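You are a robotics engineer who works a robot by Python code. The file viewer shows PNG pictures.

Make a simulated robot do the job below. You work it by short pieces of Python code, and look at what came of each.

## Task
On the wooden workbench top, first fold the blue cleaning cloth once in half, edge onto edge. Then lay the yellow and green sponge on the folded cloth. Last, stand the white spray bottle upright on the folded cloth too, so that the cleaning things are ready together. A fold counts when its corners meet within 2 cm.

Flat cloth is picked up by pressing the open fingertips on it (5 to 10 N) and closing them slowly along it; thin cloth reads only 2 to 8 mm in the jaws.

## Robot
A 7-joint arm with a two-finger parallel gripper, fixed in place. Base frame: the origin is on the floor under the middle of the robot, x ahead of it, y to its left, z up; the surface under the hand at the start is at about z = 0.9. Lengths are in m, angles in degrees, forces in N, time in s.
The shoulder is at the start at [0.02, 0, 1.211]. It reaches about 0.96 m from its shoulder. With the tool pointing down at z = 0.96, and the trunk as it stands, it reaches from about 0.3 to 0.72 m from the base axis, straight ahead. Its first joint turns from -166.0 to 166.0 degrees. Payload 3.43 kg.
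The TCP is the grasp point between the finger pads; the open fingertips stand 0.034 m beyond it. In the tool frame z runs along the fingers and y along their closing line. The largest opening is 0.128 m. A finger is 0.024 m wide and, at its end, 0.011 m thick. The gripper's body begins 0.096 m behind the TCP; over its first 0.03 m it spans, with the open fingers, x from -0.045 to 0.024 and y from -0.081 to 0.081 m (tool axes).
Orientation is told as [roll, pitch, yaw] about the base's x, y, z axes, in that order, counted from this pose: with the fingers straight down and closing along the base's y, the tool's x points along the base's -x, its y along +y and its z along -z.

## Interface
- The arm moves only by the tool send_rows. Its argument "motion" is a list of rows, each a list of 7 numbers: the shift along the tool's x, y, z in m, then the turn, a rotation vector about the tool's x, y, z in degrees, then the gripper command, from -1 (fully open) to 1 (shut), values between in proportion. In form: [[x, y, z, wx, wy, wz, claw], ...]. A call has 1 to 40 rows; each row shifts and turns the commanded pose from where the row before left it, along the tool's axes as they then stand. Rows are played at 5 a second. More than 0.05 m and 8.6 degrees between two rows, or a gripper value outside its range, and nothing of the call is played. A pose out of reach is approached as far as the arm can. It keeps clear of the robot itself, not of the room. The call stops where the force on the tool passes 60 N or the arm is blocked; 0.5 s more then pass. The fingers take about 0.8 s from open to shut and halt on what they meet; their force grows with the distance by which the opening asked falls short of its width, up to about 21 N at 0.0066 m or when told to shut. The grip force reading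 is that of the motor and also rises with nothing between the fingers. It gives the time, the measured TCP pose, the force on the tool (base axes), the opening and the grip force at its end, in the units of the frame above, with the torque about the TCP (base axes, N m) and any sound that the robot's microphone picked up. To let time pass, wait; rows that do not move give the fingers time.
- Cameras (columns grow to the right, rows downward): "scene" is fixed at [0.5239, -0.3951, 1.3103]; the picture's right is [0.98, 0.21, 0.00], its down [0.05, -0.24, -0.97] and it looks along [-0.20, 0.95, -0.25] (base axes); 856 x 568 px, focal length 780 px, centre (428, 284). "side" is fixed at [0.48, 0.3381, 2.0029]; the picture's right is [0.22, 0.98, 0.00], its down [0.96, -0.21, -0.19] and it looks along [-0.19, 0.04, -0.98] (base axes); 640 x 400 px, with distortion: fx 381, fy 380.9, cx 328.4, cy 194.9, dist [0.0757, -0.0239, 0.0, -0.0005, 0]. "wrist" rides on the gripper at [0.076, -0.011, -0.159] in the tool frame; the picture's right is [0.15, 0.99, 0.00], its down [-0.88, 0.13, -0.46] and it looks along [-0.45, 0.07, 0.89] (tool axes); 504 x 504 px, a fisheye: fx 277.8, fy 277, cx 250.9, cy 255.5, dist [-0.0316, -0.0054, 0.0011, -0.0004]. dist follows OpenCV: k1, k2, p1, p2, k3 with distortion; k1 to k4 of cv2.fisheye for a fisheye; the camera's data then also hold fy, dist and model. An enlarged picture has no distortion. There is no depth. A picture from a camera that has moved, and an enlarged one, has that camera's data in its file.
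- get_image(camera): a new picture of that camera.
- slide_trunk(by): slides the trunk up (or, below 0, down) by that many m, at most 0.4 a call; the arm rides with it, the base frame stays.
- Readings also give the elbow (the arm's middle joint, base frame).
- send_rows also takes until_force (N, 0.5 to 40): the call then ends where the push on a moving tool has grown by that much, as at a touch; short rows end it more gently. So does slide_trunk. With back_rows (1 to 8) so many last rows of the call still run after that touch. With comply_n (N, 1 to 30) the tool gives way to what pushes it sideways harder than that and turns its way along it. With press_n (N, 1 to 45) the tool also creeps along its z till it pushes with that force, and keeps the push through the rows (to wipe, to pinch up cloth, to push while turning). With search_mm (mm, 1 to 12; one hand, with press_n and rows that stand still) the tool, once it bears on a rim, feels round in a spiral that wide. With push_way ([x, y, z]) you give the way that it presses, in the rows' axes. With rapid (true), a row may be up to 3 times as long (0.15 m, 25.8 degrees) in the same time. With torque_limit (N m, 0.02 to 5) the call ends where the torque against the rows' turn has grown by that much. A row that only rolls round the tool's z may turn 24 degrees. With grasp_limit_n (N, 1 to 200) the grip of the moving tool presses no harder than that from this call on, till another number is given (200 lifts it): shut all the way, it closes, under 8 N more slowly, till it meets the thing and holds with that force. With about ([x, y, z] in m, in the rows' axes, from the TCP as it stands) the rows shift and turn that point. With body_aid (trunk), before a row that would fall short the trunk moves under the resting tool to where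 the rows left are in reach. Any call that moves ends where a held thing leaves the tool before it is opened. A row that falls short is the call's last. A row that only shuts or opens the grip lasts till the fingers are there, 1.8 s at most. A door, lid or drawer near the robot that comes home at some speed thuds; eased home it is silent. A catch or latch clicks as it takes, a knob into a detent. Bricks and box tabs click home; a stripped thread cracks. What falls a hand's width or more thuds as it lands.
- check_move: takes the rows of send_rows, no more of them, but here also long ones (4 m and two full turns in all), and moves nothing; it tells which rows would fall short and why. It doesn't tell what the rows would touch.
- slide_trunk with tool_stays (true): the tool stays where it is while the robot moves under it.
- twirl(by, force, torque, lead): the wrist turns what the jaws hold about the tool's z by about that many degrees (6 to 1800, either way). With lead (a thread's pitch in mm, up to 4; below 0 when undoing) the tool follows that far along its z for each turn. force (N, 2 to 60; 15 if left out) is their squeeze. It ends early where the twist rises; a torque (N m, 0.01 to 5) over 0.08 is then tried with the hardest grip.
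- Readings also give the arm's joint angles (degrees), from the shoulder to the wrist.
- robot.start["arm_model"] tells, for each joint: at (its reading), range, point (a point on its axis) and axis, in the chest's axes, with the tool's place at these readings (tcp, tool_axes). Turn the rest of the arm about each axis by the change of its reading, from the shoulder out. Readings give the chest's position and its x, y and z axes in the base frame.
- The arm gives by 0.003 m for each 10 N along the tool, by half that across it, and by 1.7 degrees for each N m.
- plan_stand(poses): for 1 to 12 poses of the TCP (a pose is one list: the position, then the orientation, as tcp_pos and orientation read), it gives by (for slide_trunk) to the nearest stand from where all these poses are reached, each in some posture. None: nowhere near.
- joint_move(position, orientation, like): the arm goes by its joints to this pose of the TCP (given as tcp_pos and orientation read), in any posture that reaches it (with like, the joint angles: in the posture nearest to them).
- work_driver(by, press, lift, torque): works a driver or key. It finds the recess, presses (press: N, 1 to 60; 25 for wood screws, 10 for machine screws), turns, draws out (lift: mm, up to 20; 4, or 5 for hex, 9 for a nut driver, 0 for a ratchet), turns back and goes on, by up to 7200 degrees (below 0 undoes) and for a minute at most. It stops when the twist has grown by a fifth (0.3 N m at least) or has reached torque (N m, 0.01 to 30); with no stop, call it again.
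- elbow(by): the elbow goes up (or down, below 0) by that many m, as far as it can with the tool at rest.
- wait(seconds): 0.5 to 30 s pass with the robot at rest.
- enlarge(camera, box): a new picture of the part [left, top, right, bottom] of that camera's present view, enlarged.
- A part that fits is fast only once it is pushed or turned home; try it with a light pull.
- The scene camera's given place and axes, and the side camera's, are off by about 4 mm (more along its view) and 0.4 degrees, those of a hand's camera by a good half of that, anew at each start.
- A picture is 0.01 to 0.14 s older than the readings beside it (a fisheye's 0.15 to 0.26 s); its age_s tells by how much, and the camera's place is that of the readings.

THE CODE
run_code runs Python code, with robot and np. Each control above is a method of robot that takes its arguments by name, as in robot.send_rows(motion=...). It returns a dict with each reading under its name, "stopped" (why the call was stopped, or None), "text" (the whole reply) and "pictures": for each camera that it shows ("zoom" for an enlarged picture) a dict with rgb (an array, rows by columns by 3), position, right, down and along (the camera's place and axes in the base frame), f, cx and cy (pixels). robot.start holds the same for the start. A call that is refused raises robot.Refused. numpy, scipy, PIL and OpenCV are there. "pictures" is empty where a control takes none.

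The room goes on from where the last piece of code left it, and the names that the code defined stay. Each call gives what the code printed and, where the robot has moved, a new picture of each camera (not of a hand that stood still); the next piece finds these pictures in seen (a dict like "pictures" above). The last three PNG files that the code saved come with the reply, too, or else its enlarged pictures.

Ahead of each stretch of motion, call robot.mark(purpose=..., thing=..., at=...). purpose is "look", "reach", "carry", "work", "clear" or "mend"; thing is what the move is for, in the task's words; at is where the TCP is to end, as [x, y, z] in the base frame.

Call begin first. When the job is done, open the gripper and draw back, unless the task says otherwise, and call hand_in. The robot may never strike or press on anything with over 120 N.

Request:
begin()

```text
The code runs in /workdir/runs/start0.
clock: 0.0
tcp_pos: [0.1049, 0.4424, 1.1755]
orientation: [0.0, 0.0, 0.0]
force: [-0.2, 0.8, 0.0]
torque: [0.0, 0.01, -0.02]
width: 0.1277
grip_force: 0.1
joint angles: [-66.9, 14.3, 14.4, 102.9, -3.9, 63.3, 82.6]
elbow: [0.059, 0.1162, 1.5518]
trunk travel left (down, up): [-0.275, 0.049]
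chest position: [-0.0006, 0.0007, 1.2111]
chest axes: [[1.0, -0.0002, 0.0], [0.0002, 1.0, 0.0], [0.0, 0.0, 1.0]]
at 0 s; pictures: scene, wrist, side
```

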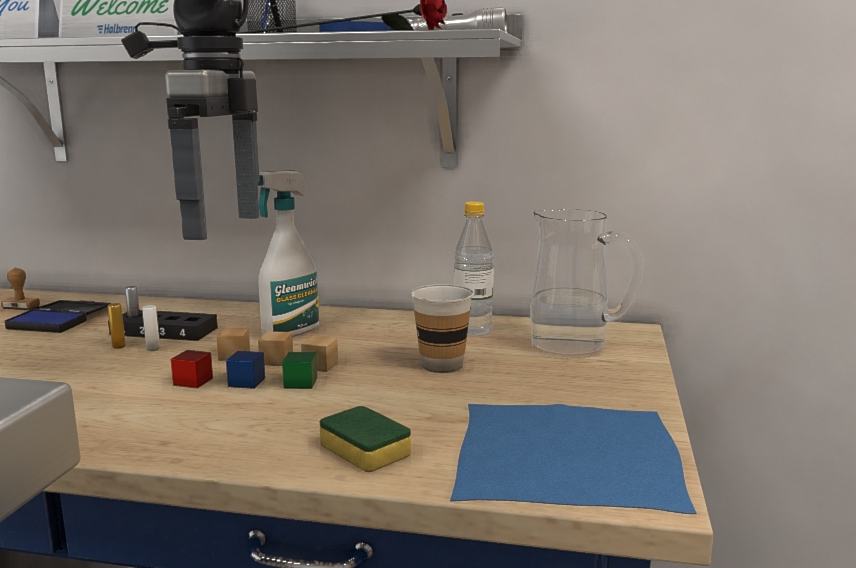

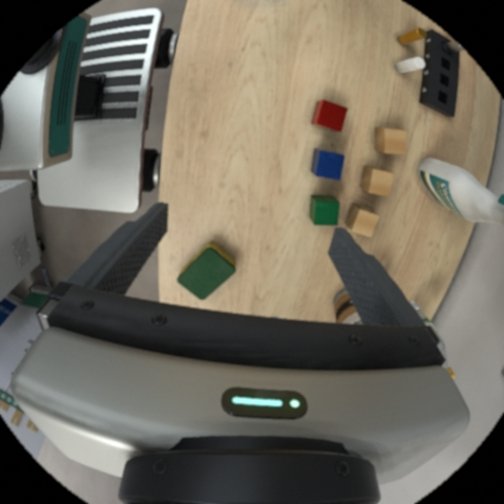

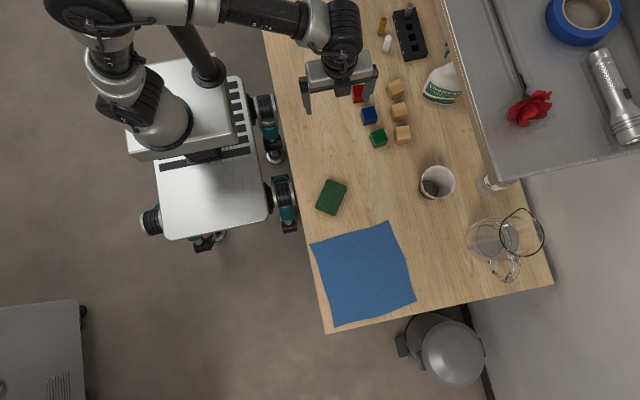

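```python
import json
s=robot.start
for k,v in s.items():
    if k not in('pictures',): print(k,':',v)
for c,p in s['pictures'].items():
    print(c,{k:(v if k!='rgb' else v.shape) for k,v in p.items()})
z1=robot.enlarge(camera='scene',box=[430,370,730,540])
z2=robot.enlarge(camera='scene',box=[200,150,380,350])
z3=robot.enlarge(camera='side',box=[290,200,440,340])
```

```text
stopped : None
text : clock: 0.0
tcp_pos: [0.1049, 0.4424, 1.1755]
orientation: [0.0, 0.0, 0.0]
force: [-0.2, 0.8, 0.0]
torque: [0.0, 0.01, -0.02]
width: 0.1277
grip_force: 0.1
joint angles: [-66.9, 14.3, 14.4, 102.9, -3.9, 63.3, 82.6]
elbow: [0.059, 0.1162, 1.5518]
trunk travel left (down, up): [-0.275, 0.049]
chest position: [-0.0006, 0.0007, 1.2111]
chest axes: [[1.0, -0.0002, 0.0], [0.0002, 1.0, 0.0], [0.0, 0.0, 1.0]]
clock : 0.0
tcp_pos : [0.1049, 0.4424, 1.1755]
orientation : [0.0, 0.0, 0.0]
force : [-0.2, 0.8, 0.0]
torque : [0.0, 0.01, -0.02]
width : 0.1277
grip_force : 0.1
joint angles : [-66.9, 14.3, 14.4, 102.9, -3.9, 63.3, 82.6]
elbow : [0.059, 0.1162, 1.5518]
trunk travel left (down, up) : [-0.275, 0.049]
chest position : [-0.0006, 0.0007, 1.2111]
chest axes : [[1.0, -0.0002, 0.0], [0.0002, 1.0, 0.0], [0.0, 0.0, 1.0]]
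arm_model : {'at': [-66.89, 14.27, 14.4, 102.91, -3.93, 63.3, 82.63], 'range': [[-164.0, 164.0], [-84.0, 118.0], [-147.0, 147.0], [2.0, 147.0], [-164.0, 164.0], [-115.0, 115.0], [-172.0, 172.0]], 'point': [[0.02, 0.0, -0.15], [0.02, 0.0, 0.0], [0.0304, 0.0245, 0.1047], [0.0599, 0.1162, 0.3403], [0.0772, 0.2311, 0.3221], [0.1045, 0.442, 0.2151], [0.1045, 0.442, 0.1451]], 'axis': [[0.0, 0.0, -1.0], [-0.9198, 0.3925, 0.0], [0.0968, 0.2268, 0.9691], [-0.9855, 0.1585, 0.0613], [0.1145, 0.886, -0.4493], [-0.9917, 0.1283, 0.0001], [-0.0001, 0.0, -1.0]], 'slides': [False, False, False, False, False, False, False], 'tcp': [0.1044, 0.442, -0.0359], 'tool_axes': [[-1.0, 0.0001, 0.0001], [0.0001, 1.0, 0.0], [-0.0001, 0.0, -1.0]]}
scene {'position': array([ 0.5239, -0.3951,  1.3103]), 'right': array([0.9786, 0.2058, 0.    ]), 'down': array([ 0.0512, -0.2433, -0.9686]), 'along': array([-0.1994,  0.9479, -0.2486]), 'f': 780.3, 'cx': 428.0, 'cy': 284.0, 'age_s': 0.13, 'rgb': (568, 856, 3)}
wrist {'position': array([0.0278, 0.4311, 1.3348]), 'right': array([-1.450e-01,  9.895e-01, -7.000e-04]), 'down': array([0.8813, 0.1295, 0.4544]), 'along': array([ 0.4496,  0.0653, -0.8908]), 'f': 277.8, 'cx': 250.9, 'cy': 255.5, 'fy': 277.0, 'dist': array([-0.0316, -0.0054,  0.0011, -0.0004]), 'model': 'fisheye', 'age_s': 0.202, 'rgb': (504, 504, 3)}
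side {'position': array([0.48  , 0.3381, 2.0029]), 'right': array([0.2153, 0.9766, 0.    ]), 'down': array([ 0.9588, -0.2114, -0.1901]), 'along': array([-0.1856,  0.0409, -0.9818]), 'f': 381.0, 'cx': 328.4, 'cy': 194.9, 'fy': 380.9, 'dist': array([ 0.0757, -0.0239,  0.    , -0.0005,  0.    ]), 'model': 'radial', 'age_s': 0.102, 'rgb': (400, 640, 3)}
at 0 s; pictures: 002_zoom.png, 003_zoom.png, 004_zoom.png
```

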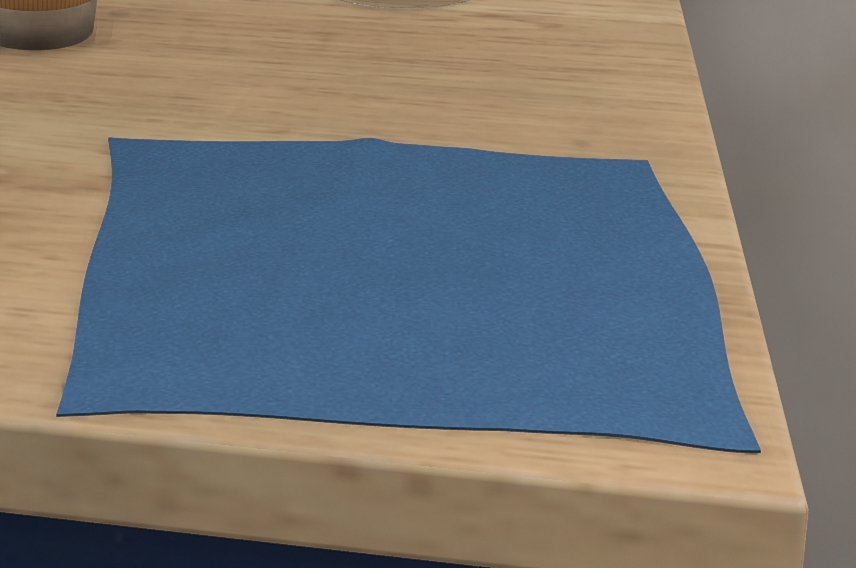

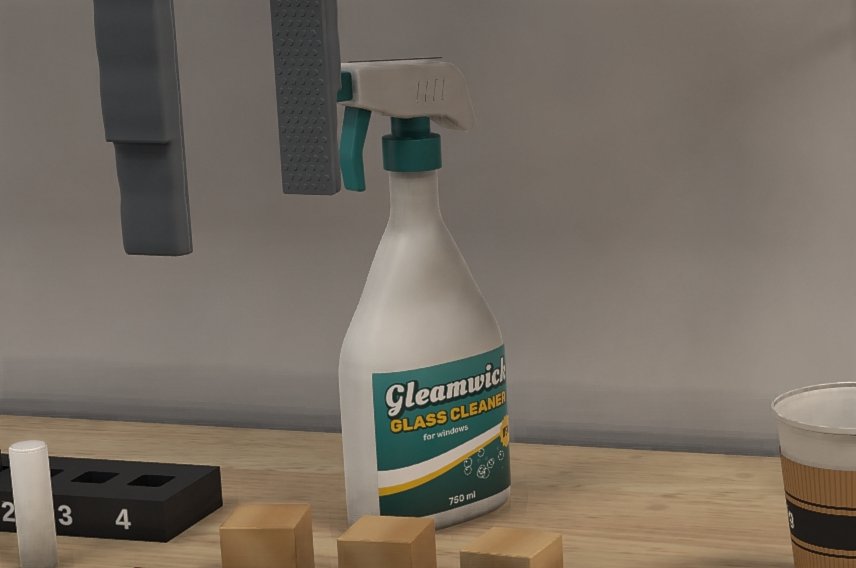

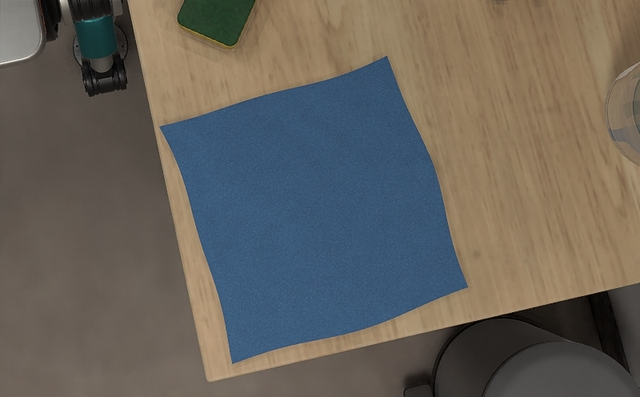

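```python
import cv2
from scipy.spatial.transform import Rotation as Rot
from PIL import Image
def ray(p,u,v):
    f=p['f'];fy=p.get('fy',f)
    m=p.get('model')
    K=np.array([[f,0,p['cx']],[0,fy,p['cy']],[0,0,1.]])
    if m=='fisheye':
        x,y=cv2.fisheye.undistortPoints(np.array([[[u,v]]],float),K,np.array(p['dist'],float))[0,0]
    elif m=='radial':
        x,y=cv2.undistortPoints(np.array([[[u,v]]],float),K,np.array(p['dist'],float))[0,0]
    else:
        x,y=(u-p['cx'])/f,(v-p['cy'])/fy
    d=np.array(p['along'])+x*np.array(p['right'])+y*np.array(p['down'])
    return np.array(p['position']),d/np.linalg.norm(d)
def onz(p,u,v,z=0.9):
    o,d=ray(p,u,v); return o+d*(z-o[2])/d[2]
def tri(*obs):
    A=np.zeros((3,3));b=np.zeros(3)
    rs=[ray(*o) for o in obs]
    for o,d in rs:
        M=np.eye(3)-np.outer(d,d);A+=M;b+=M@o
    X=np.linalg.solve(A,b)
    return X,[float(np.linalg.norm((np.eye(3)-np.outer(d,d))@(X-o))) for o,d in rs]
def proj(p,X):
    X=np.atleast_2d(np.array(X,float))-np.array(p['position'])
    c=np.stack([X@np.array(p['right']),X@np.array(p['down']),X@np.array(p['along'])],1)
    f=p['f'];fy=p.get('fy',f);m=p.get('model')
    K=np.array([[f,0,p['cx']],[0,fy,p['cy']],[0,0,1.]])
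    if m=='fisheye':
        return cv2.fisheye.projectPoints(c[None],np.zeros(3),np.zeros(3),K,np.array(p['dist'],float))[0][0]
    if m=='radial':
        return cv2.projectPoints(c,np.zeros(3),np.zeros(3),K,np.array(p['dist'],float))[0][:,0]
    return np.stack([f*c[:,0]/c[:,2]+p['cx'],fy*c[:,1]/c[:,2]+p['cy']],1)
np.set_printoptions(precision=4,suppress=True)
Z1=z1['pictures']['zoom'];Z2=z2['pictures']['zoom'];Z3=z3['pictures']['zoom']
print({k:v for k,v in Z3.items() if k!='rgb'})
for a,b in [((57,414),(160,126)),((108,138),(387,56)),((648,160),(468,287)),((761,450),(232,362))]:
    print(tri((Z1,*a),(Z3,*b)), onz(Z1,*a,0.902), onz(Z3,*b,0.902))
print('bench corner',tri((Z1,806,505),(Z3,208,380)))
z4=robot.enlarge(camera='side',box=[340,20,490,160])
z5=robot.enlarge(camera='scene',box=[300,390,430,480])
z6=robot.enlarge(camera='side',box=[300,170,365,225])
```

```text
{'position': array([0.48  , 0.3381, 2.0029]), 'right': array([0.2153, 0.9766, 0.    ]), 'down': array([ 0.9588, -0.2114, -0.1901]), 'along': array([-0.1856,  0.0409, -0.9818]), 'f': 1091.0, 'cx': 216.0, 'cy': -14.6, 'age_s': 0.102}
(array([0.4004, 0.2983, 0.9054]), [0.0001310916706841725, 0.00013109167068417363]) [0.3995 0.3042 0.902 ] [0.4    0.2982 0.902 ]
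(array([0.3809, 0.5366, 0.9084]), [0.00020592478147327803, 0.00020592478147324597]) [0.3784 0.5513 0.902 ] [0.3805 0.5378 0.902 ]
(array([0.6176, 0.5579, 0.9098]), [0.001064757656965854, 0.0010647576569658124]) [0.6205 0.5768 0.902 ] [0.6175 0.5595 0.902 ]
(array([0.6371, 0.3194, 0.9081]), [0.0018808488513877176, 0.0018808488513880313]) [0.6408 0.3305 0.902 ] [0.6361 0.3194 0.902 ]
bench corner (array([0.6486, 0.2933, 0.9046]), [0.0017379188496416164, 0.0017379188496416524])
at 0 s; pictures: 005_zoom.png, 006_zoom.png, 007_zoom.png
```

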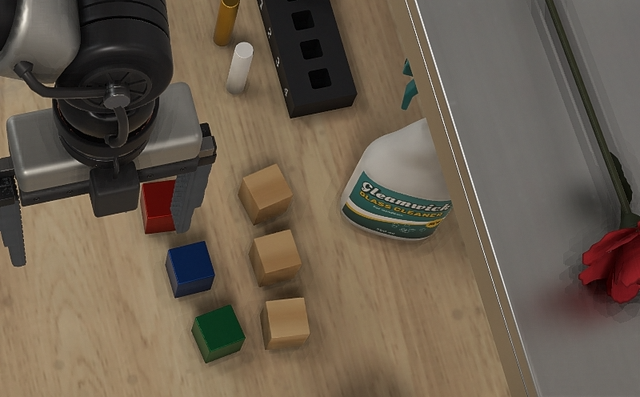

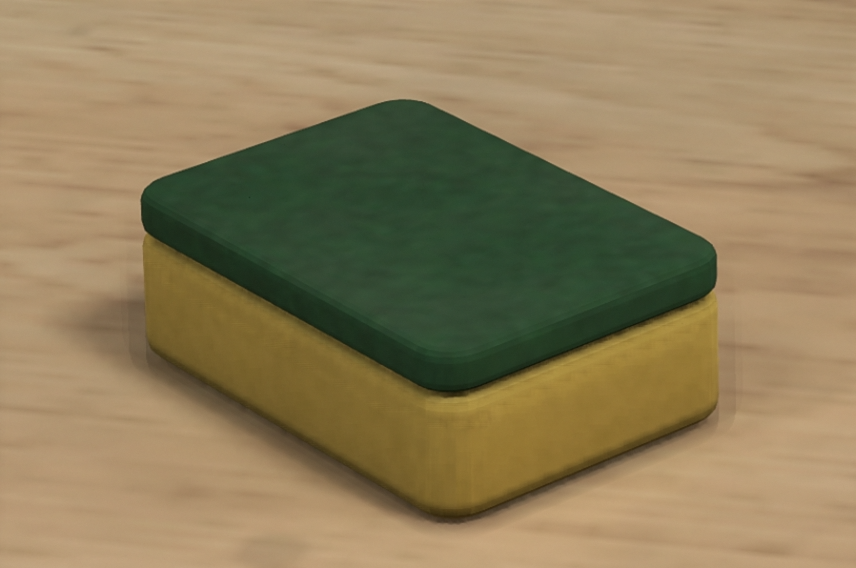

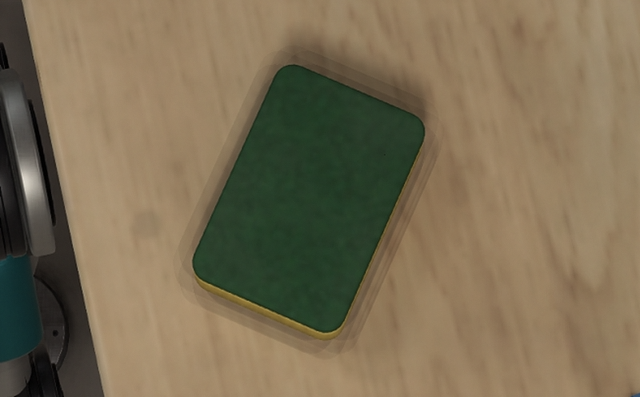

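```python
Z4=z4['pictures']['zoom'];Z5=z5['pictures']['zoom'];Z6=z6['pictures']['zoom']
S0=s['pictures']['scene'];D0=s['pictures']['side'];W0=s['pictures']['wrist']
print('sponge')
sp=[]
for a,b in [((125,190),(283,58)),((403,92),(432,119)),((733,252),(336,339)),((445,368),(186,274))]:
    r=tri((Z5,*a),(Z6,*b));print(r);sp.append(r[0])
sp=np.array(sp);print(sp.mean(0),sp[1]-sp[0],sp[2]-sp[3],sp[3]-sp[0],sp[2]-sp[1])
print('cubes')
for n,a,b,c in [('red',(191,356),(358,90),(331,113)),('blue',(245,356),(369,114),(329,164)),('green',(300,357),(379,137),(326,210))]:
    print(n,tri((S0,*a),(D0,*b),(W0,*c)),tri((S0,*a),(D0,*b)))
print('cup',tri((S0,442,293),(D0,437,182)))
print('trigger tip',tri((Z2,355,190),(Z4,405,108)))
za=robot.enlarge(camera='wrist',box=[384,120,504,260])
zb=robot.enlarge(camera='scene',box=[0,0,560,200])
zc=robot.enlarge(camera='side',box=[410,40,480,120])
```

```text
sponge
(array([0.2289, 0.3903, 0.936 ]), [0.0005106022391518621, 0.0005106022391517402])
(array([0.266 , 0.4427, 0.9364]), [0.0005929814732130377, 0.0005929814732130349])
(array([0.3435, 0.3863, 0.9366]), [0.0006941716592873443, 0.0006941716592873681])
(array([0.3057, 0.3344, 0.9354]), [0.0006066452541430619, 0.0006066452541429438])
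[0.286  0.3884 0.9361] [0.0371 0.0524 0.0005] [0.0379 0.0519 0.0011] [ 0.0768 -0.056  -0.0005] [ 0.0776 -0.0564  0.0001]
cubes
red (array([-0.0109,  0.5377,  0.9446]), [0.0026289877268612866, 0.0013151787196436463, 0.001999357463474872]) (array([-0.009 ,  0.5367,  0.9457]), [0.0016018417146725103, 0.0016018417146724602])
blue (array([0.0656, 0.5509, 0.9438]), [0.0019567426090936948, 0.003035669471790623, 0.0035778799336005427]) (array([0.0682, 0.5502, 0.9458]), [0.0013751202106764581, 0.0013751202106764445])
green (array([0.139 , 0.564 , 0.9412]), [0.0043336728713625206, 0.003881781704989528, 0.006237989623050188]) (array([0.1435, 0.5622, 0.9459]), [0.0010198071151556885, 0.0010198071151556103])
cup (array([0.3216, 0.6654, 1.0199]), [0.00030839043039516186, 0.0003083904303951843])
trigger tip (array([0.0257, 0.74  , 1.1068]), [0.003371772893475244, 0.003371772893475322])
at 0 s; pictures: 008_zoom.png, 009_zoom.png, 010_zoom.png
```

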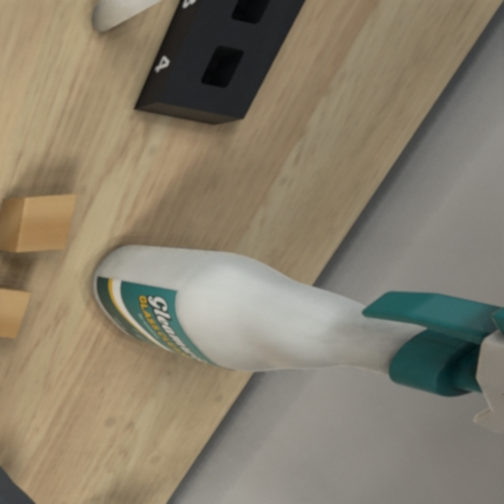

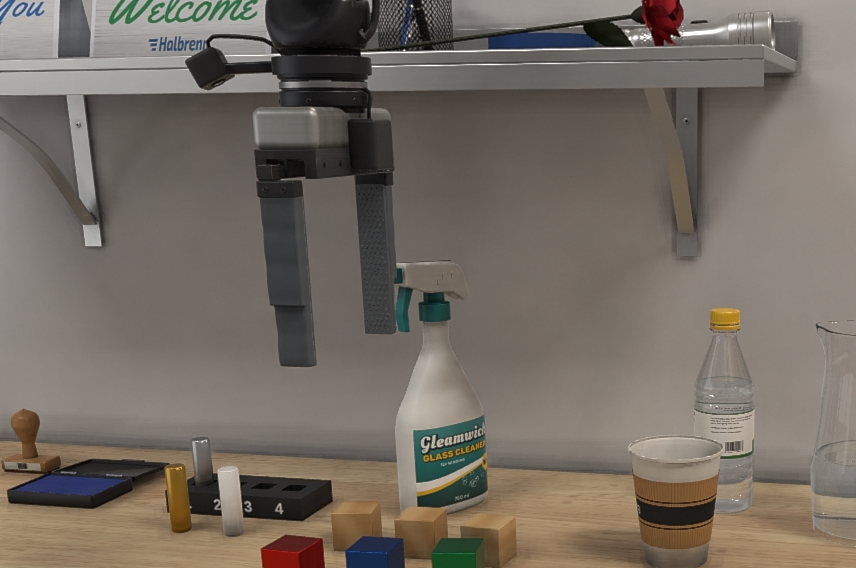

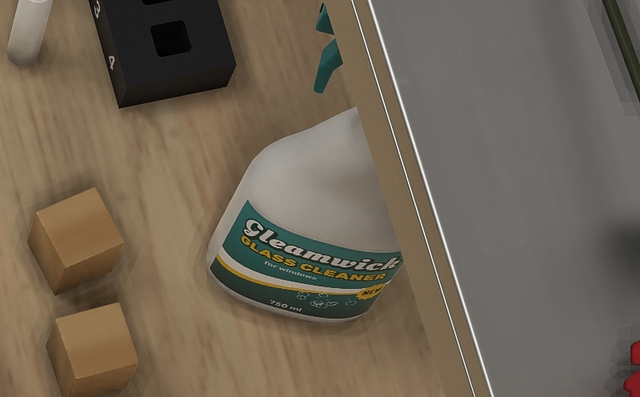

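```python
ZA=za['pictures']['zoom'];ZB=zb['pictures']['zoom'];ZC=zc['pictures']['zoom']
print('trigger tip',tri((Z2,355,190),(ZC,318,92),(ZA,365,313)))
print('750ml',tri((Z2,462,498),(ZC,286,306)))
print('G',tri((Z2,395,400),(ZC,253,231),(ZA,157,305)))
print('label TL',tri((Z2,372,374),(ZC,247,201),(ZA,177,290)))
print('NEW',tri((Z2,507,434),(ZC,374,292)))
print('shelf corner', tri((S0,499,31),(D0,499,181)))
print('shelf corner2', tri((S0,499,56),(D0,493,184)))
print('water cap',tri((S0,474,204),(D0,499,181)))
for n,a,b in [('w1',(233,331),(396,86)),('w2',(275,335),(400,110)),('w3',(320,340),(403,134))]:
    print(n,tri((S0,*a),(D0,*b)))
print('white peg top',tri((S0,149,307),(D0,388,37)))
print('pitcher top',tri((S0,570,214),(D0,521,231)))
print('black holder corner',tri((Z2,220,467),(ZC,236,68)),tri((Z2,164,502),(ZC,118,94)))
zd=robot.enlarge(camera='side',box=[440,130,560,230])
ze=robot.enlarge(camera='scene',box=[400,0,560,110])
zf=robot.enlarge(camera='scene',box=[240,160,330,250])
```

```text
trigger tip (array([0.0267, 0.7375, 1.1059]), [0.003861773733924925, 0.0036859596448835332, 0.002464781864810119])
750ml (array([0.069 , 0.7638, 0.9247]), [0.0009801807884965688, 0.0009801807884965686])
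G (array([0.0446, 0.7312, 0.9895]), [0.0017478272574576535, 0.0022803030060018453, 0.001772651742652904])
label TL (array([0.0328, 0.7269, 1.0047]), [0.0017106549368220629, 0.0022315340324136745, 0.002294038664765145])
NEW (array([0.0824, 0.8056, 0.9525]), [0.000817725492835578, 0.0008177254928356097])
shelf corner (array([0.3985, 0.647 , 1.3755]), [0.0010995842693532606, 0.001099584269353438])
shelf corner2 (array([0.3981, 0.6505, 1.3449]), [0.0004742893378594011, 0.0004742893378594759])
water cap (array([0.3598, 0.7649, 1.1341]), [0.008878076076906537, 0.008878076076906473])
w1 (array([0.0023, 0.6485, 0.947 ]), [0.00015677218062962848, 0.00015677218062966515])
w2 (array([0.0757, 0.641 , 0.9475]), [0.00243310409872892, 0.0024331040987289813])
w3 (array([0.1493, 0.6314, 0.948 ]), [0.0022371539131753166, 0.0022371539131753417])
white peg top (array([-0.1392,  0.6545,  0.9749]), [4.229547972765021e-05, 4.2295479727586995e-05])
pitcher top (array([0.4915, 0.7853, 1.1207]), [0.002030125104530693, 0.0020301251045306613])
black holder corner (array([-0.0862,  0.773 ,  0.931 ]), [0.0016281328167901616, 0.0016281328167901937]) (array([-0.0832,  0.6975,  0.9328]), [0.0009513067651004157, 0.0009513067651003458])
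at 0 s; pictures: 011_zoom.png, 012_zoom.png, 013_zoom.png
```

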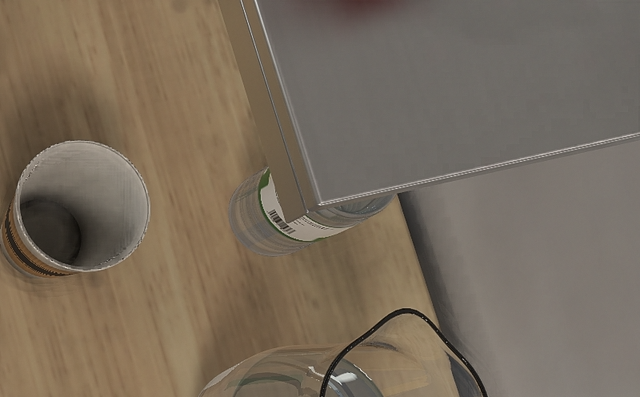

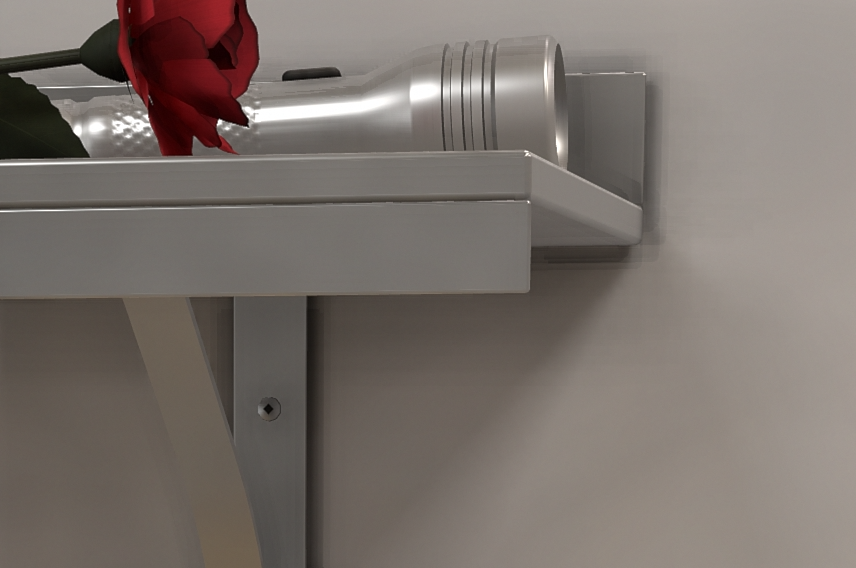

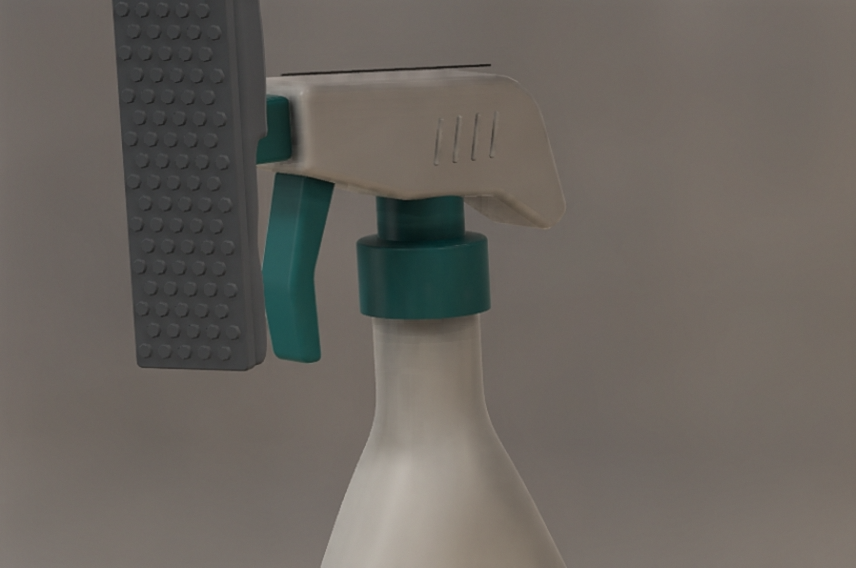

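```python
import time,os,shutil
print(os.cpu_count(), shutil.which('gcc'), shutil.which('cc'))
R0=np.diag([-1.,1,-1])
def RM(rpy): return Rot.from_euler('xyz',rpy,degrees=True).as_matrix()@R0
def RPY(R): return Rot.from_matrix(R@R0.T).as_euler('xyz',degrees=True)
for poses in ([[0.5,0.54,0.935,0,0,5],[0.51,0.43,1.03,35,0,5],[0.52,0.32,0.94,60,0,5]],
              [[0.5,0.54,0.935,0,0,-85],[0.52,0.32,0.94,0,-60,-85]],
              [[0.61,0.55,0.935,0,0,5]],[[0.63,0.44,0.935,0,0,5]]):
    r=robot.plan_stand(poses=poses);print(r['text'])
zg=robot.enlarge(camera='scene',box=[510,385,620,430])
zh=robot.enlarge(camera='scene',box=[440,470,580,520])
zi=robot.enlarge(camera='side',box=[370,210,430,310])
```

```text
2 None None
by: None
by: None
by: None
by: None
at 0 s; pictures: scene, wrist, side, 018_zoom.png, 019_zoom.png, 020_zoom.png
```

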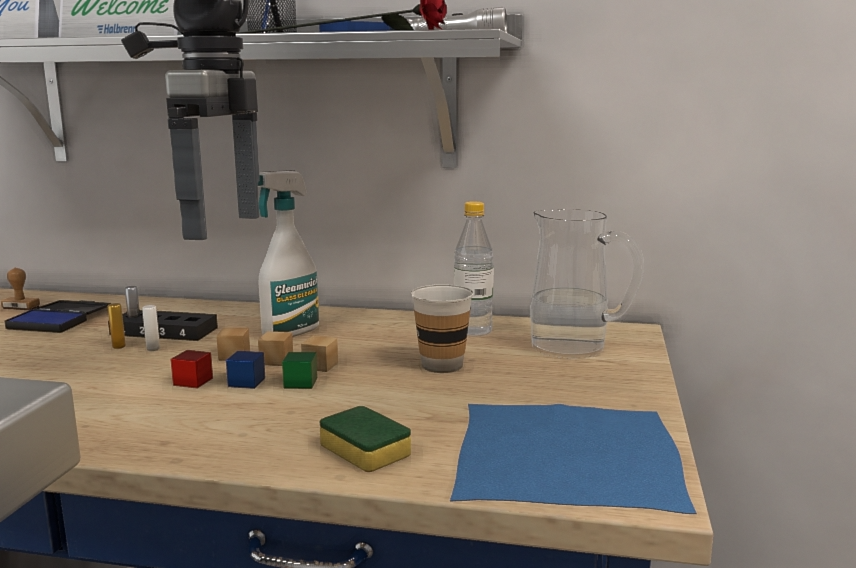

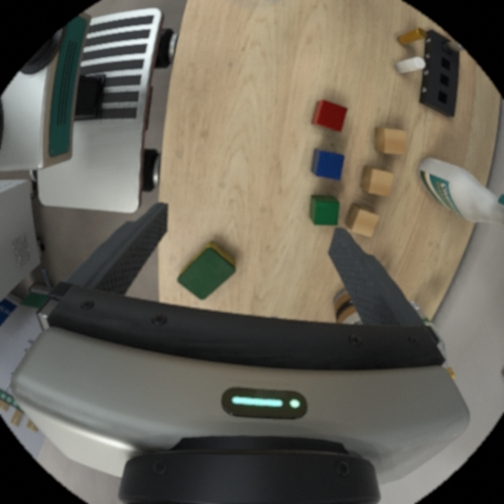

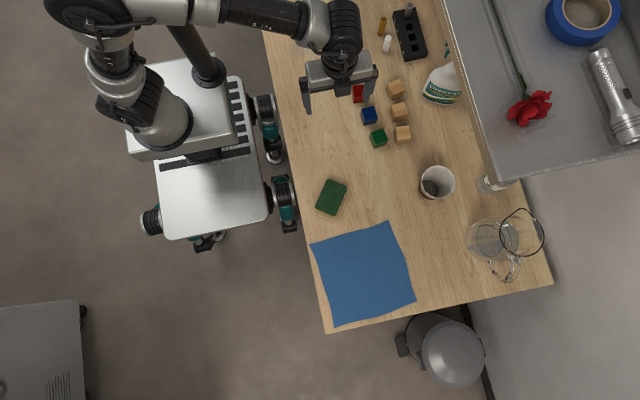

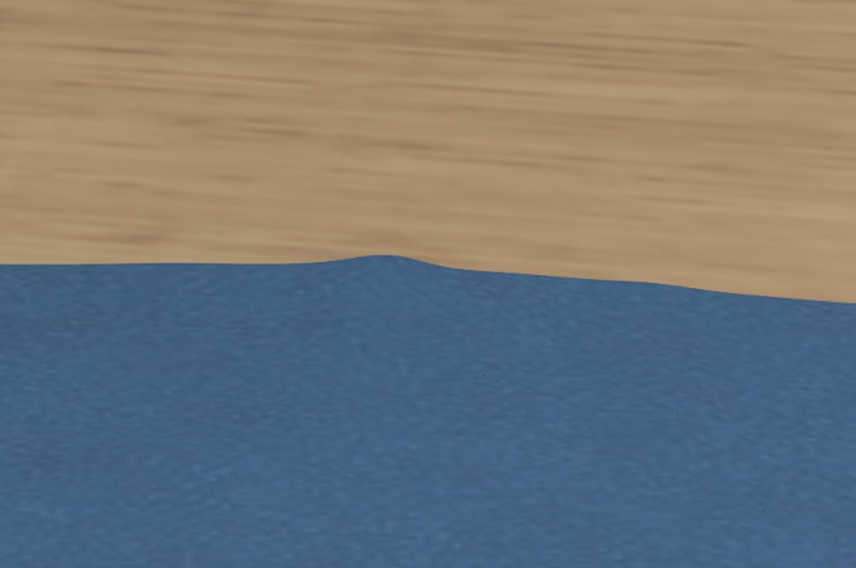

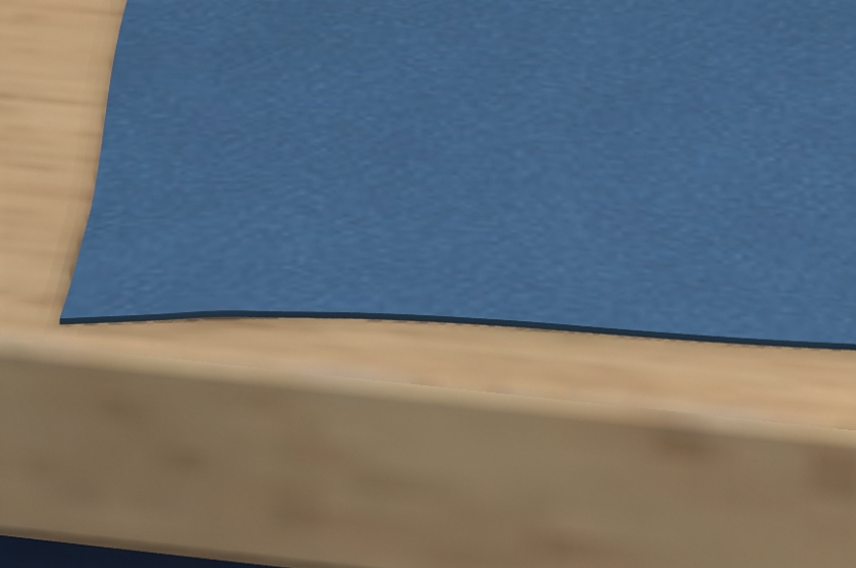

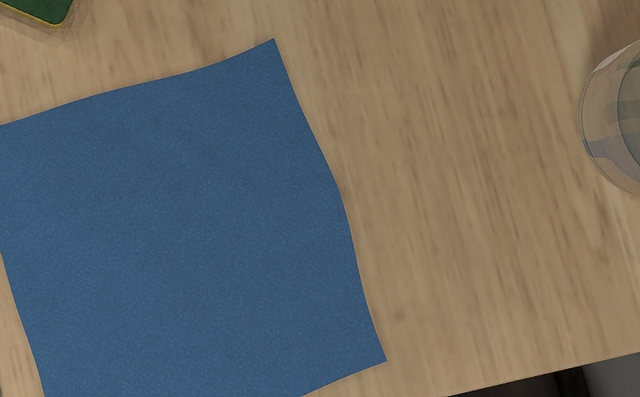

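```python
src=r'''
import os
os.environ['OPENBLAS_NUM_THREADS']='1'
import numpy as np, scipy.sparse as sp
from scipy.linalg import solveh_banded
from scipy.spatial.transform import Rotation as Rot
class Cloth:
    # own toy model: node (j,i), j along y (j=N-1 is the far edge), unit areal density
    def __init__(s,lg=0.02,shear=0.3,N=21,L=0.24,mu=0.6,Ks=600.,damp=3.0):
        s.N=N;s.h=h=L/(N-1);s.mu=mu;s.damp=damp;s.n=n=N*N
        jj,ii=np.meshgrid(range(N),range(N),indexing='ij')
        s.x=np.stack([ii*h-L/2,jj*h,0*ii*1.0],-1).reshape(-1,3);s.x0=s.x.copy();s.v=0*s.x
        w=np.ones(N);w[[0,-1]]=.5;s.m=np.outer(w,w).ravel()*h*h
        I=np.arange(n).reshape(N,N);s.I=I
        E=[(I[:,:-1],I[:,1:],Ks),(I[:-1],I[1:],Ks),(I[:-1,:-1],I[1:,1:],shear),(I[:-1,1:],I[1:,:-1],shear)]
        s.a=np.concatenate([e[0].ravel() for e in E]);s.b=np.concatenate([e[1].ravel() for e in E]);s.k=np.concatenate([np.full(e[0].size,e[2]) for e in E])
        s.l0=np.linalg.norm(s.x[s.a]-s.x[s.b],axis=1)
        B=9.81*lg**3
        D2=sp.diags([1.,-2,1],[0,1,2],shape=(N-2,N));D1=sp.diags([-1.,1],[0,1],shape=(N-1,N));W=sp.diags(np.sqrt(w))
        A=sp.vstack([sp.kron(W,D2),sp.kron(D2,W),np.sqrt(2)*sp.kron(D1,D1)])
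        s.Q=(A.T@A*B/h**2).tocsr()
        s.bw=6*N+3;s.nd=3*n
        Q3=sp.kron(s.Q,sp.eye(3)).tocoo();s.H0=np.zeros((s.bw,s.nd));mk=(Q3.row>=Q3.col)&(Q3.data!=0)
        np.add.at(s.H0,(Q3.row[mk]-Q3.col[mk],Q3.col[mk]),Q3.data[mk])
        lo=np.minimum(s.a,s.b);hi=np.maximum(s.a,s.b);r,c=np.meshgrid(range(3),range(3),indexing='ij')
        s.tl=np.tril_indices(3)
        def ix(R,C): return (R-C)*s.nd+C
        s.idx=np.concatenate([ix(3*lo[:,None]+s.tl[0],3*lo[:,None]+s.tl[1]).ravel(),ix(3*hi[:,None]+s.tl[0],3*hi[:,None]+s.tl[1]).ravel(),ix(3*hi[:,None]+r.ravel(),3*lo[:,None]+c.ravel()).ravel()])
        s.kc=s.m*9.81/2e-4;s.fn=s.m*9.81;s.x[:,2]=-2e-4
        s.floor=np.zeros(n)
    def step(s,dt,pin=None,tgt=None,it=6):
        xo=s.x.copy();y=xo+dt*s.v/(1+s.damp*dt);y[:,2]-=9.81*dt*dt;M=s.m/dt**2;ev=2e-3*dt;kp=300.
        fr=s.mu*s.fn
        def en(x):
            l=np.linalg.norm(x[s.a]-x[s.b],axis=1);u=np.sqrt(((x-xo)[:,:2]**2).sum(1)+ev*ev)
            e=.5*(M[:,None]*(x-y)**2).sum()+.5*(s.k*(l-s.l0)**2).sum()+.5*(x*(s.Q@x)).sum()+.5*(s.kc*np.minimum(x[:,2]-s.floor,0)**2).sum()+(fr*u).sum()
            if pin is not None:e+=.5*kp*((x[pin]-tgt)**2).sum()
            return e
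        x=xo+dt*s.v*0.9;x[:,2]=np.maximum(x[:,2],np.minimum(xo[:,2],s.floor-2e-4));e0=en(x)
        for _ in range(it):
            d=x[s.a]-x[s.b];l=np.linalg.norm(d,axis=1);u=d/l[:,None];f=(s.k*(l-s.l0))[:,None]*u
            g=M[:,None]*(x-y)+s.Q@x
            for c in range(3):g[:,c]+=np.bincount(s.a,f[:,c],s.n)-np.bincount(s.b,f[:,c],s.n)
            t=np.maximum(1-s.l0/l,0);Hs=s.k[:,None,None]*((1-t)[:,None,None]*u[:,:,None]*u[:,None,:]+t[:,None,None]*np.eye(3))
            Ht=Hs[:,s.tl[0],s.tl[1]].ravel()
            H=s.H0+np.bincount(s.idx,np.concatenate([Ht,Ht,-Hs.ravel()]),s.bw*s.nd).reshape(s.bw,s.nd)
            dg=np.repeat(M[:,None],3,1);pz=np.minimum(x[:,2]-s.floor,0);g[:,2]+=s.kc*pz;dg[:,2]+=s.kc*(pz<0)
            du=(x-xo)[:,:2];un=np.sqrt((du**2).sum(1)+ev*ev);g[:,:2]+=(fr/un)[:,None]*du;dg[:,:2]+=(fr/un)[:,None]
            if pin is not None:g[pin]+=kp*(x[pin]-tgt);dg[pin]+=kp
            H[0]+=dg.ravel()
            dx=-solveh_banded(H,g.ravel(),lower=True,check_finite=False,overwrite_ab=True).reshape(-1,3)
            al=1.
            for _ in range(8):
                e1=en(x+al*dx)
                if e1<e0:break
                al*=.5
            x=x+al*dx;e0=e1
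            if abs(dx).max()<2e-5:break
        s.v=(x-xo)/dt;s.x=x;s.fn=np.minimum(-s.kc*np.minimum(x[:,2]-s.floor,0),s.m*9.81*30)
def Rx(a): return Rot.from_euler('x',a,degrees=True).as_matrix()
def pinch(c,kind):
    N=c.N;h=c.h;m=N//2;I=c.I
    if kind=='perp':
        pin=I[N-3:,m-1:m+2].ravel();ctr=c.x0[I[N-2,m]].copy()
        loc=np.array([[(i-1)*h,(j-1)*0.002,(h*0.98 if j==1 else 0)] for j in range(3) for i in range(3)])
    elif kind=='par':
        pin=I[N-2:,m-1:m+2].ravel();ctr=c.x0[I[N-2,m]].copy()
        loc=np.array([[(i-1)*0.002,j*h,(h*0.98 if i==1 else 0)] for j in range(2) for i in range(3)])
    return pin,ctr,loc
def run(lg,shear,kind,way,dt=0.02,**kw):
    # way: rows of (time, y, z, tilt) of the pinch
    c=Cloth(lg,shear,**kw);pin,ctr,loc=pinch(c,kind);snaps=[]
    f0=c.x0[pin]-ctr;ax=1 if kind=='perp' else 0
    for t in np.linspace(0,1,30)[1:]:
        a=t*np.arccos(0.002/c.h);p=f0.copy();p[:,ax]*=np.cos(a);p[:,2]=np.where(abs(f0[:,ax])<1e-6,c.h*np.sin(a),0)
        c.step(dt,pin,ctr+p)
    loc=p
    way=np.array([[0,ctr[1],0,0]]+list(way));k=1
    for t in np.arange(dt,way[-1,0]+dt/2,dt):
        y,z,a=[np.interp(t,way[:,0],way[:,q]) for q in(1,2,3)]
        c.step(dt,pin,np.array([0,y,z])+loc@Rx(a).T)
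        if t>=way[k,0]-1e-6:snaps.append(c.x.copy());k=min(k+1,len(way)-1)
    for _ in range(40):c.step(dt)
    snaps.append(c.x.copy())
    return c,snaps
def err(c):
    I=c.I;return np.array([c.x[I[-1,0]]-c.x[I[0,0]],c.x[I[-1,c.N//2]]-c.x[I[0,c.N//2]],c.x[I[-1,-1]]-c.x[I[0,-1]]])
def draw(x,N,W=170,el=35,az=25):
    import cv2
    R=Rot.from_euler('zx',[az,-(90-el)],degrees=True).as_matrix();P=(x-[0,0.11,0.02])@R.T
    im=np.full((W*2,W*2,3),255,np.uint8);uv=np.stack([W+P[:,0]*W*5.6,W-P[:,1]*W*5.6],1)
    I=np.arange(N*N).reshape(N,N);q=np.stack([I[:-1,:-1],I[:-1,1:],I[1:,1:],I[1:,:-1]],-1).reshape(-1,4)
    dep=P[q,2].mean(1)+1e-3*np.arange(len(q))/len(q)*12
    for k in np.argsort(dep):
        n=np.cross(P[q[k,2]]-P[q[k,0]],P[q[k,3]]-P[q[k,1]]);n/=np.linalg.norm(n)+1e-12
        col=np.array([70,130,230] if n[2]>0 else [240,150,60])*(.5+.5*abs(n[2]))
        pts=np.round(uv[q[k]]).astype(np.int32);cv2.fillConvexPoly(im,pts,col.tolist());cv2.polylines(im,[pts],True,(col*.7).tolist(),1)
    return cv2.resize(im,(W,W),interpolation=cv2.INTER_AREA)
'''
open('toy.py','w').write(src)
import importlib,sys
sys.path.insert(0,os.getcwd())
import toy;importlib.reload(toy)
def arc(H,T=3.,tilt=60,yend=0.012,n=6,zend=0.012):
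    w=[]
    for k in range(1,n+1):
        a=np.pi*k/n
        w.append([T*k/n,yend+(0.228-yend)*(1+np.cos(a))/2,H*np.sin(a)+zend*k/n,tilt*k/n])
    return w
t0=time.time();rows=[]
for lg,sh,kind in [(0.02,50,'perp'),(0.02,50,'par'),(0.02,1,'par')]:
    c,sn=toy.run(lg,sh,kind,arc(0.09));print(lg,sh,kind,np.round(toy.err(c)*1000).tolist(),time.time()-t0)
    rows.append(np.hstack([toy.draw(x,c.N) for x in sn]))
Image.fromarray(np.vstack(rows)).save('sim1.png')
```

```text
0.02 50 perp [[-0.0, -24.0, -0.0], [-0.0, -24.0, -0.0], [0.0, -24.0, -0.0]] 4.3466637134552
0.02 50 par [[-0.0, 0.0, -0.0], [-0.0, -0.0, -0.0], [-0.0, -0.0, -0.0]] 9.531349658966064
0.02 1 par [[-0.0, 0.0, -0.0], [-0.0, 0.0, 0.0], [-0.0, 0.0, -0.0]] 13.668437242507935
at 0 s; pictures: sim1.png
```

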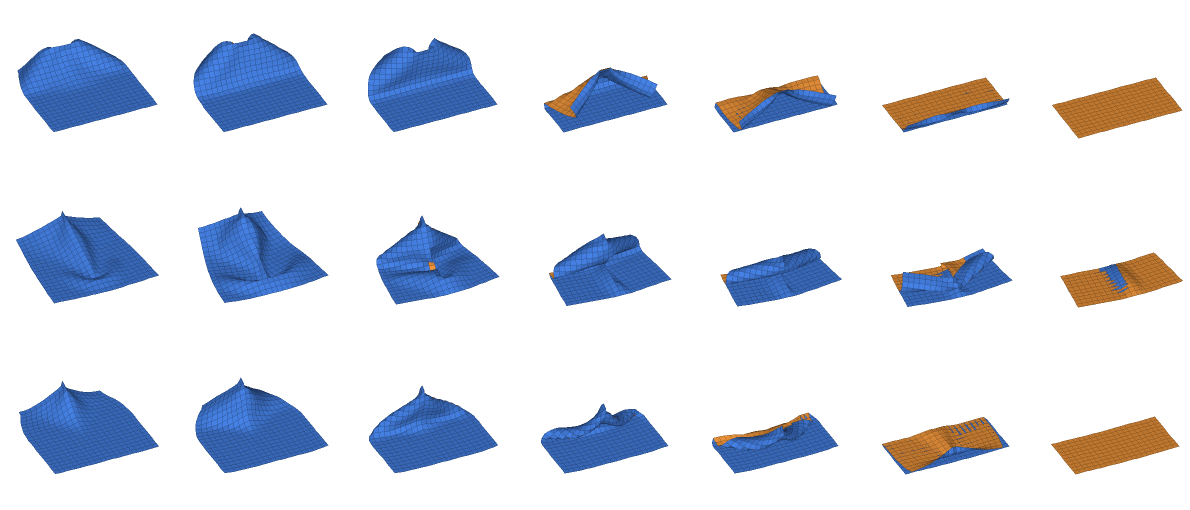

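```python
t0=time.time();rows=[]
for lg,sh,kind,H in [(0.012,50,'perp',0.10),(0.012,50,'perp',0.05),(0.012,50,'par',0.10),(0.012,50,'par',0.05),(0.012,1,'perp',0.10),(0.012,1,'perp',0.05)]:
    c,sn=toy.run(lg,sh,kind,arc(H));print(lg,sh,kind,H,np.round(toy.err(c)*1000).tolist(),round(time.time()-t0))
    rows.append(np.hstack([toy.draw(x,c.N) for x in sn]))
Image.fromarray(np.vstack(rows)).save('sim1.png')
```

```text
0.012 50 perp 0.1 [[35.0, -48.0, 4.0], [0.0, -2.0, 1.0], [-35.0, -48.0, 4.0]] 4
0.012 50 perp 0.05 [[-0.0, -24.0, 0.0], [-0.0, -24.0, 0.0], [0.0, -24.0, 0.0]] 9
0.012 50 par 0.1 [[9.0, 18.0, -0.0], [-6.0, 44.0, -10.0], [-17.0, 87.0, -0.0]] 13
0.012 50 par 0.05 [[9.0, 62.0, 0.0], [-4.0, 59.0, -8.0], [-5.0, 74.0, 0.0]] 18
0.012 1 perp 0.1 [[108.0, 86.0, 0.0], [-0.0, -23.0, 4.0], [-108.0, 86.0, 0.0]] 21
0.012 1 perp 0.05 [[-0.0, 0.0, 0.0], [0.0, -0.0, 0.0], [0.0, 0.0, 0.0]] 25
at 0 s; pictures: sim1.png
```

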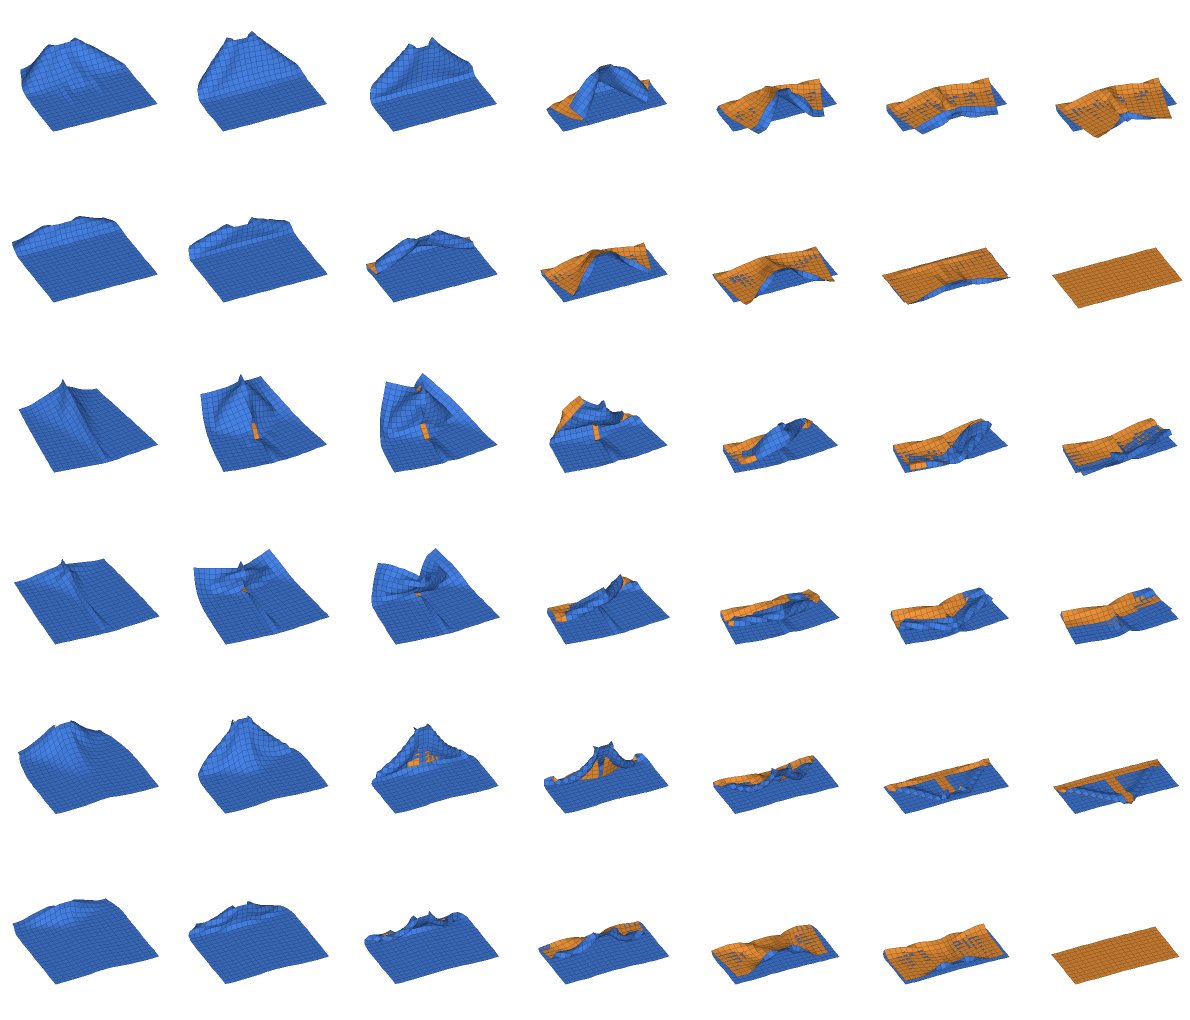

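```python
src2=r'''
from toy import *
def run2(lg,shear,way,nr=2,dt=0.02,off=0,**kw):
    c=Cloth(lg,shear,**kw);N=c.N;m=N//2+off;h=c.h
    pin=c.I[N-1-2*nr:,m-1:m+2].ravel();ctr=c.x0[c.I[N-1-nr,m]].copy();f0=c.x0[pin]-ctr;snaps=[]
    for t in np.linspace(0,1,40)[1:]:
        a=np.arccos(1-t*(1-0.002/(nr*h)));p=f0.copy();p[:,1]*=np.cos(a);p[:,2]=(nr*h-abs(f0[:,1]))*np.sin(a)
        c.step(dt,pin,ctr+p)
    loc=p;snaps.append(c.x.copy())
    way=np.array([[0,ctr[1],0,0]]+list(way));k=1
    for t in np.arange(dt,way[-1,0]+dt/2,dt):
        y,z,a=[np.interp(t,way[:,0],way[:,q]) for q in(1,2,3)]
        c.step(dt,pin,np.array([ctr[0],y,z])+loc@Rx(a).T,it=10)
        if t>=way[k,0]-1e-6:snaps.append(c.x.copy());k=min(k+1,len(way)-1)
    for _ in range(50):c.step(dt)
    snaps.append(c.x.copy())
    return c,snaps
def arc2(H,y0,yend,T=3.,tilt=60,n=5,zend=0.012,tp=1.0):
    return [[T*k/n,yend+(y0-yend)*(1+np.cos(np.pi*k/n))/2,H*np.sin(np.pi*k/n)+zend*k/n,tilt*(k/n)**tp] for k in range(1,n+1)]
'''
open('toy2.py','w').write(src2)
import toy2;importlib.reload(toy2)
t0=time.time();rows=[]
for lg,sh,H,tilt in [(0.012,50,0.045,60),(0.012,1,0.045,60),(0.012,50,0.045,0),(0.02,50,0.045,60),(0.02,1,0.045,60),(0.035,50,0.045,60)]:
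    c,sn=toy2.run2(lg,sh,toy2.arc2(H,0.216,0.024+0.04,tilt=tilt));print(lg,sh,H,tilt,np.round(toy.err(c)*1000).tolist(),'near edge y',np.round(c.x[c.I[0,10],1]*1000),round(time.time()-t0))
    rows.append(np.hstack([toy.draw(x,c.N) for x in sn]))
Image.fromarray(np.vstack(rows)).save('sim1.png')
AM=robot.start['arm_model']
def fk(q,chest=np.array([-0.0006,0.0007,1.2111]),pts=False):
    R=np.eye(3);t=np.zeros(3);P=[]
    for qi,q0,p,a in zip(q,AM['at'],AM['point'],AM['axis']):
        p=np.array(p);a=np.array(a)/np.linalg.norm(a)
        P.append(R@p+t+chest)
        Ri=Rot.from_rotvec(a*np.radians(qi-q0)).as_matrix()
        t=R@(p-Ri@p)+t;R=R@Ri
    tcp=R@np.array(AM['tcp'])+t+chest;Rt=R@np.array(AM['tool_axes']).T
    return (tcp,Rt,np.array(P)) if pts else (tcp,Rt)
for q4 in (2,5,10,15,20,30,40):
    q=list(AM['at']);q[3]=q4;P=fk(q,pts=True)[2];print(q4,np.linalg.norm(P[5]-P[1]))
```

```text
0.012 50 0.045 60 [[1.0, 37.0, 0.0], [-0.0, 39.0, 5.0], [-1.0, 37.0, 0.0]] near edge y 20.0 9
0.012 1 0.045 60 [[0.0, 83.0, -0.0], [-0.0, 72.0, 0.0], [-0.0, 83.0, -0.0]] near edge y 9.0 17
0.012 50 0.045 0 [[13.0, 99.0, 2.0], [-0.0, 49.0, -2.0], [-13.0, 99.0, 2.0]] near edge y 14.0 25
0.02 50 0.045 60 [[0.0, -0.0, -0.0], [0.0, -0.0, 0.0], [0.0, -0.0, 0.0]] near edge y 19.0 31
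0.02 1 0.045 60 [[-0.0, 24.0, 0.0], [-0.0, 24.0, 0.0], [0.0, 24.0, 0.0]] near edge y 8.0 37
0.035 50 0.045 60 [[-0.0, -2.0, -1.0], [-0.0, -2.0, -1.0], [0.0, -2.0, -1.0]] near edge y 18.0 42
2 0.7111763180537765
5 0.7124913791341863
10 0.7135979409850974
15 0.7133463919569246
20 0.7117372111666006
30 0.7044607941943821
40 0.6918241014443004
at 0 s; pictures: sim1.png
```

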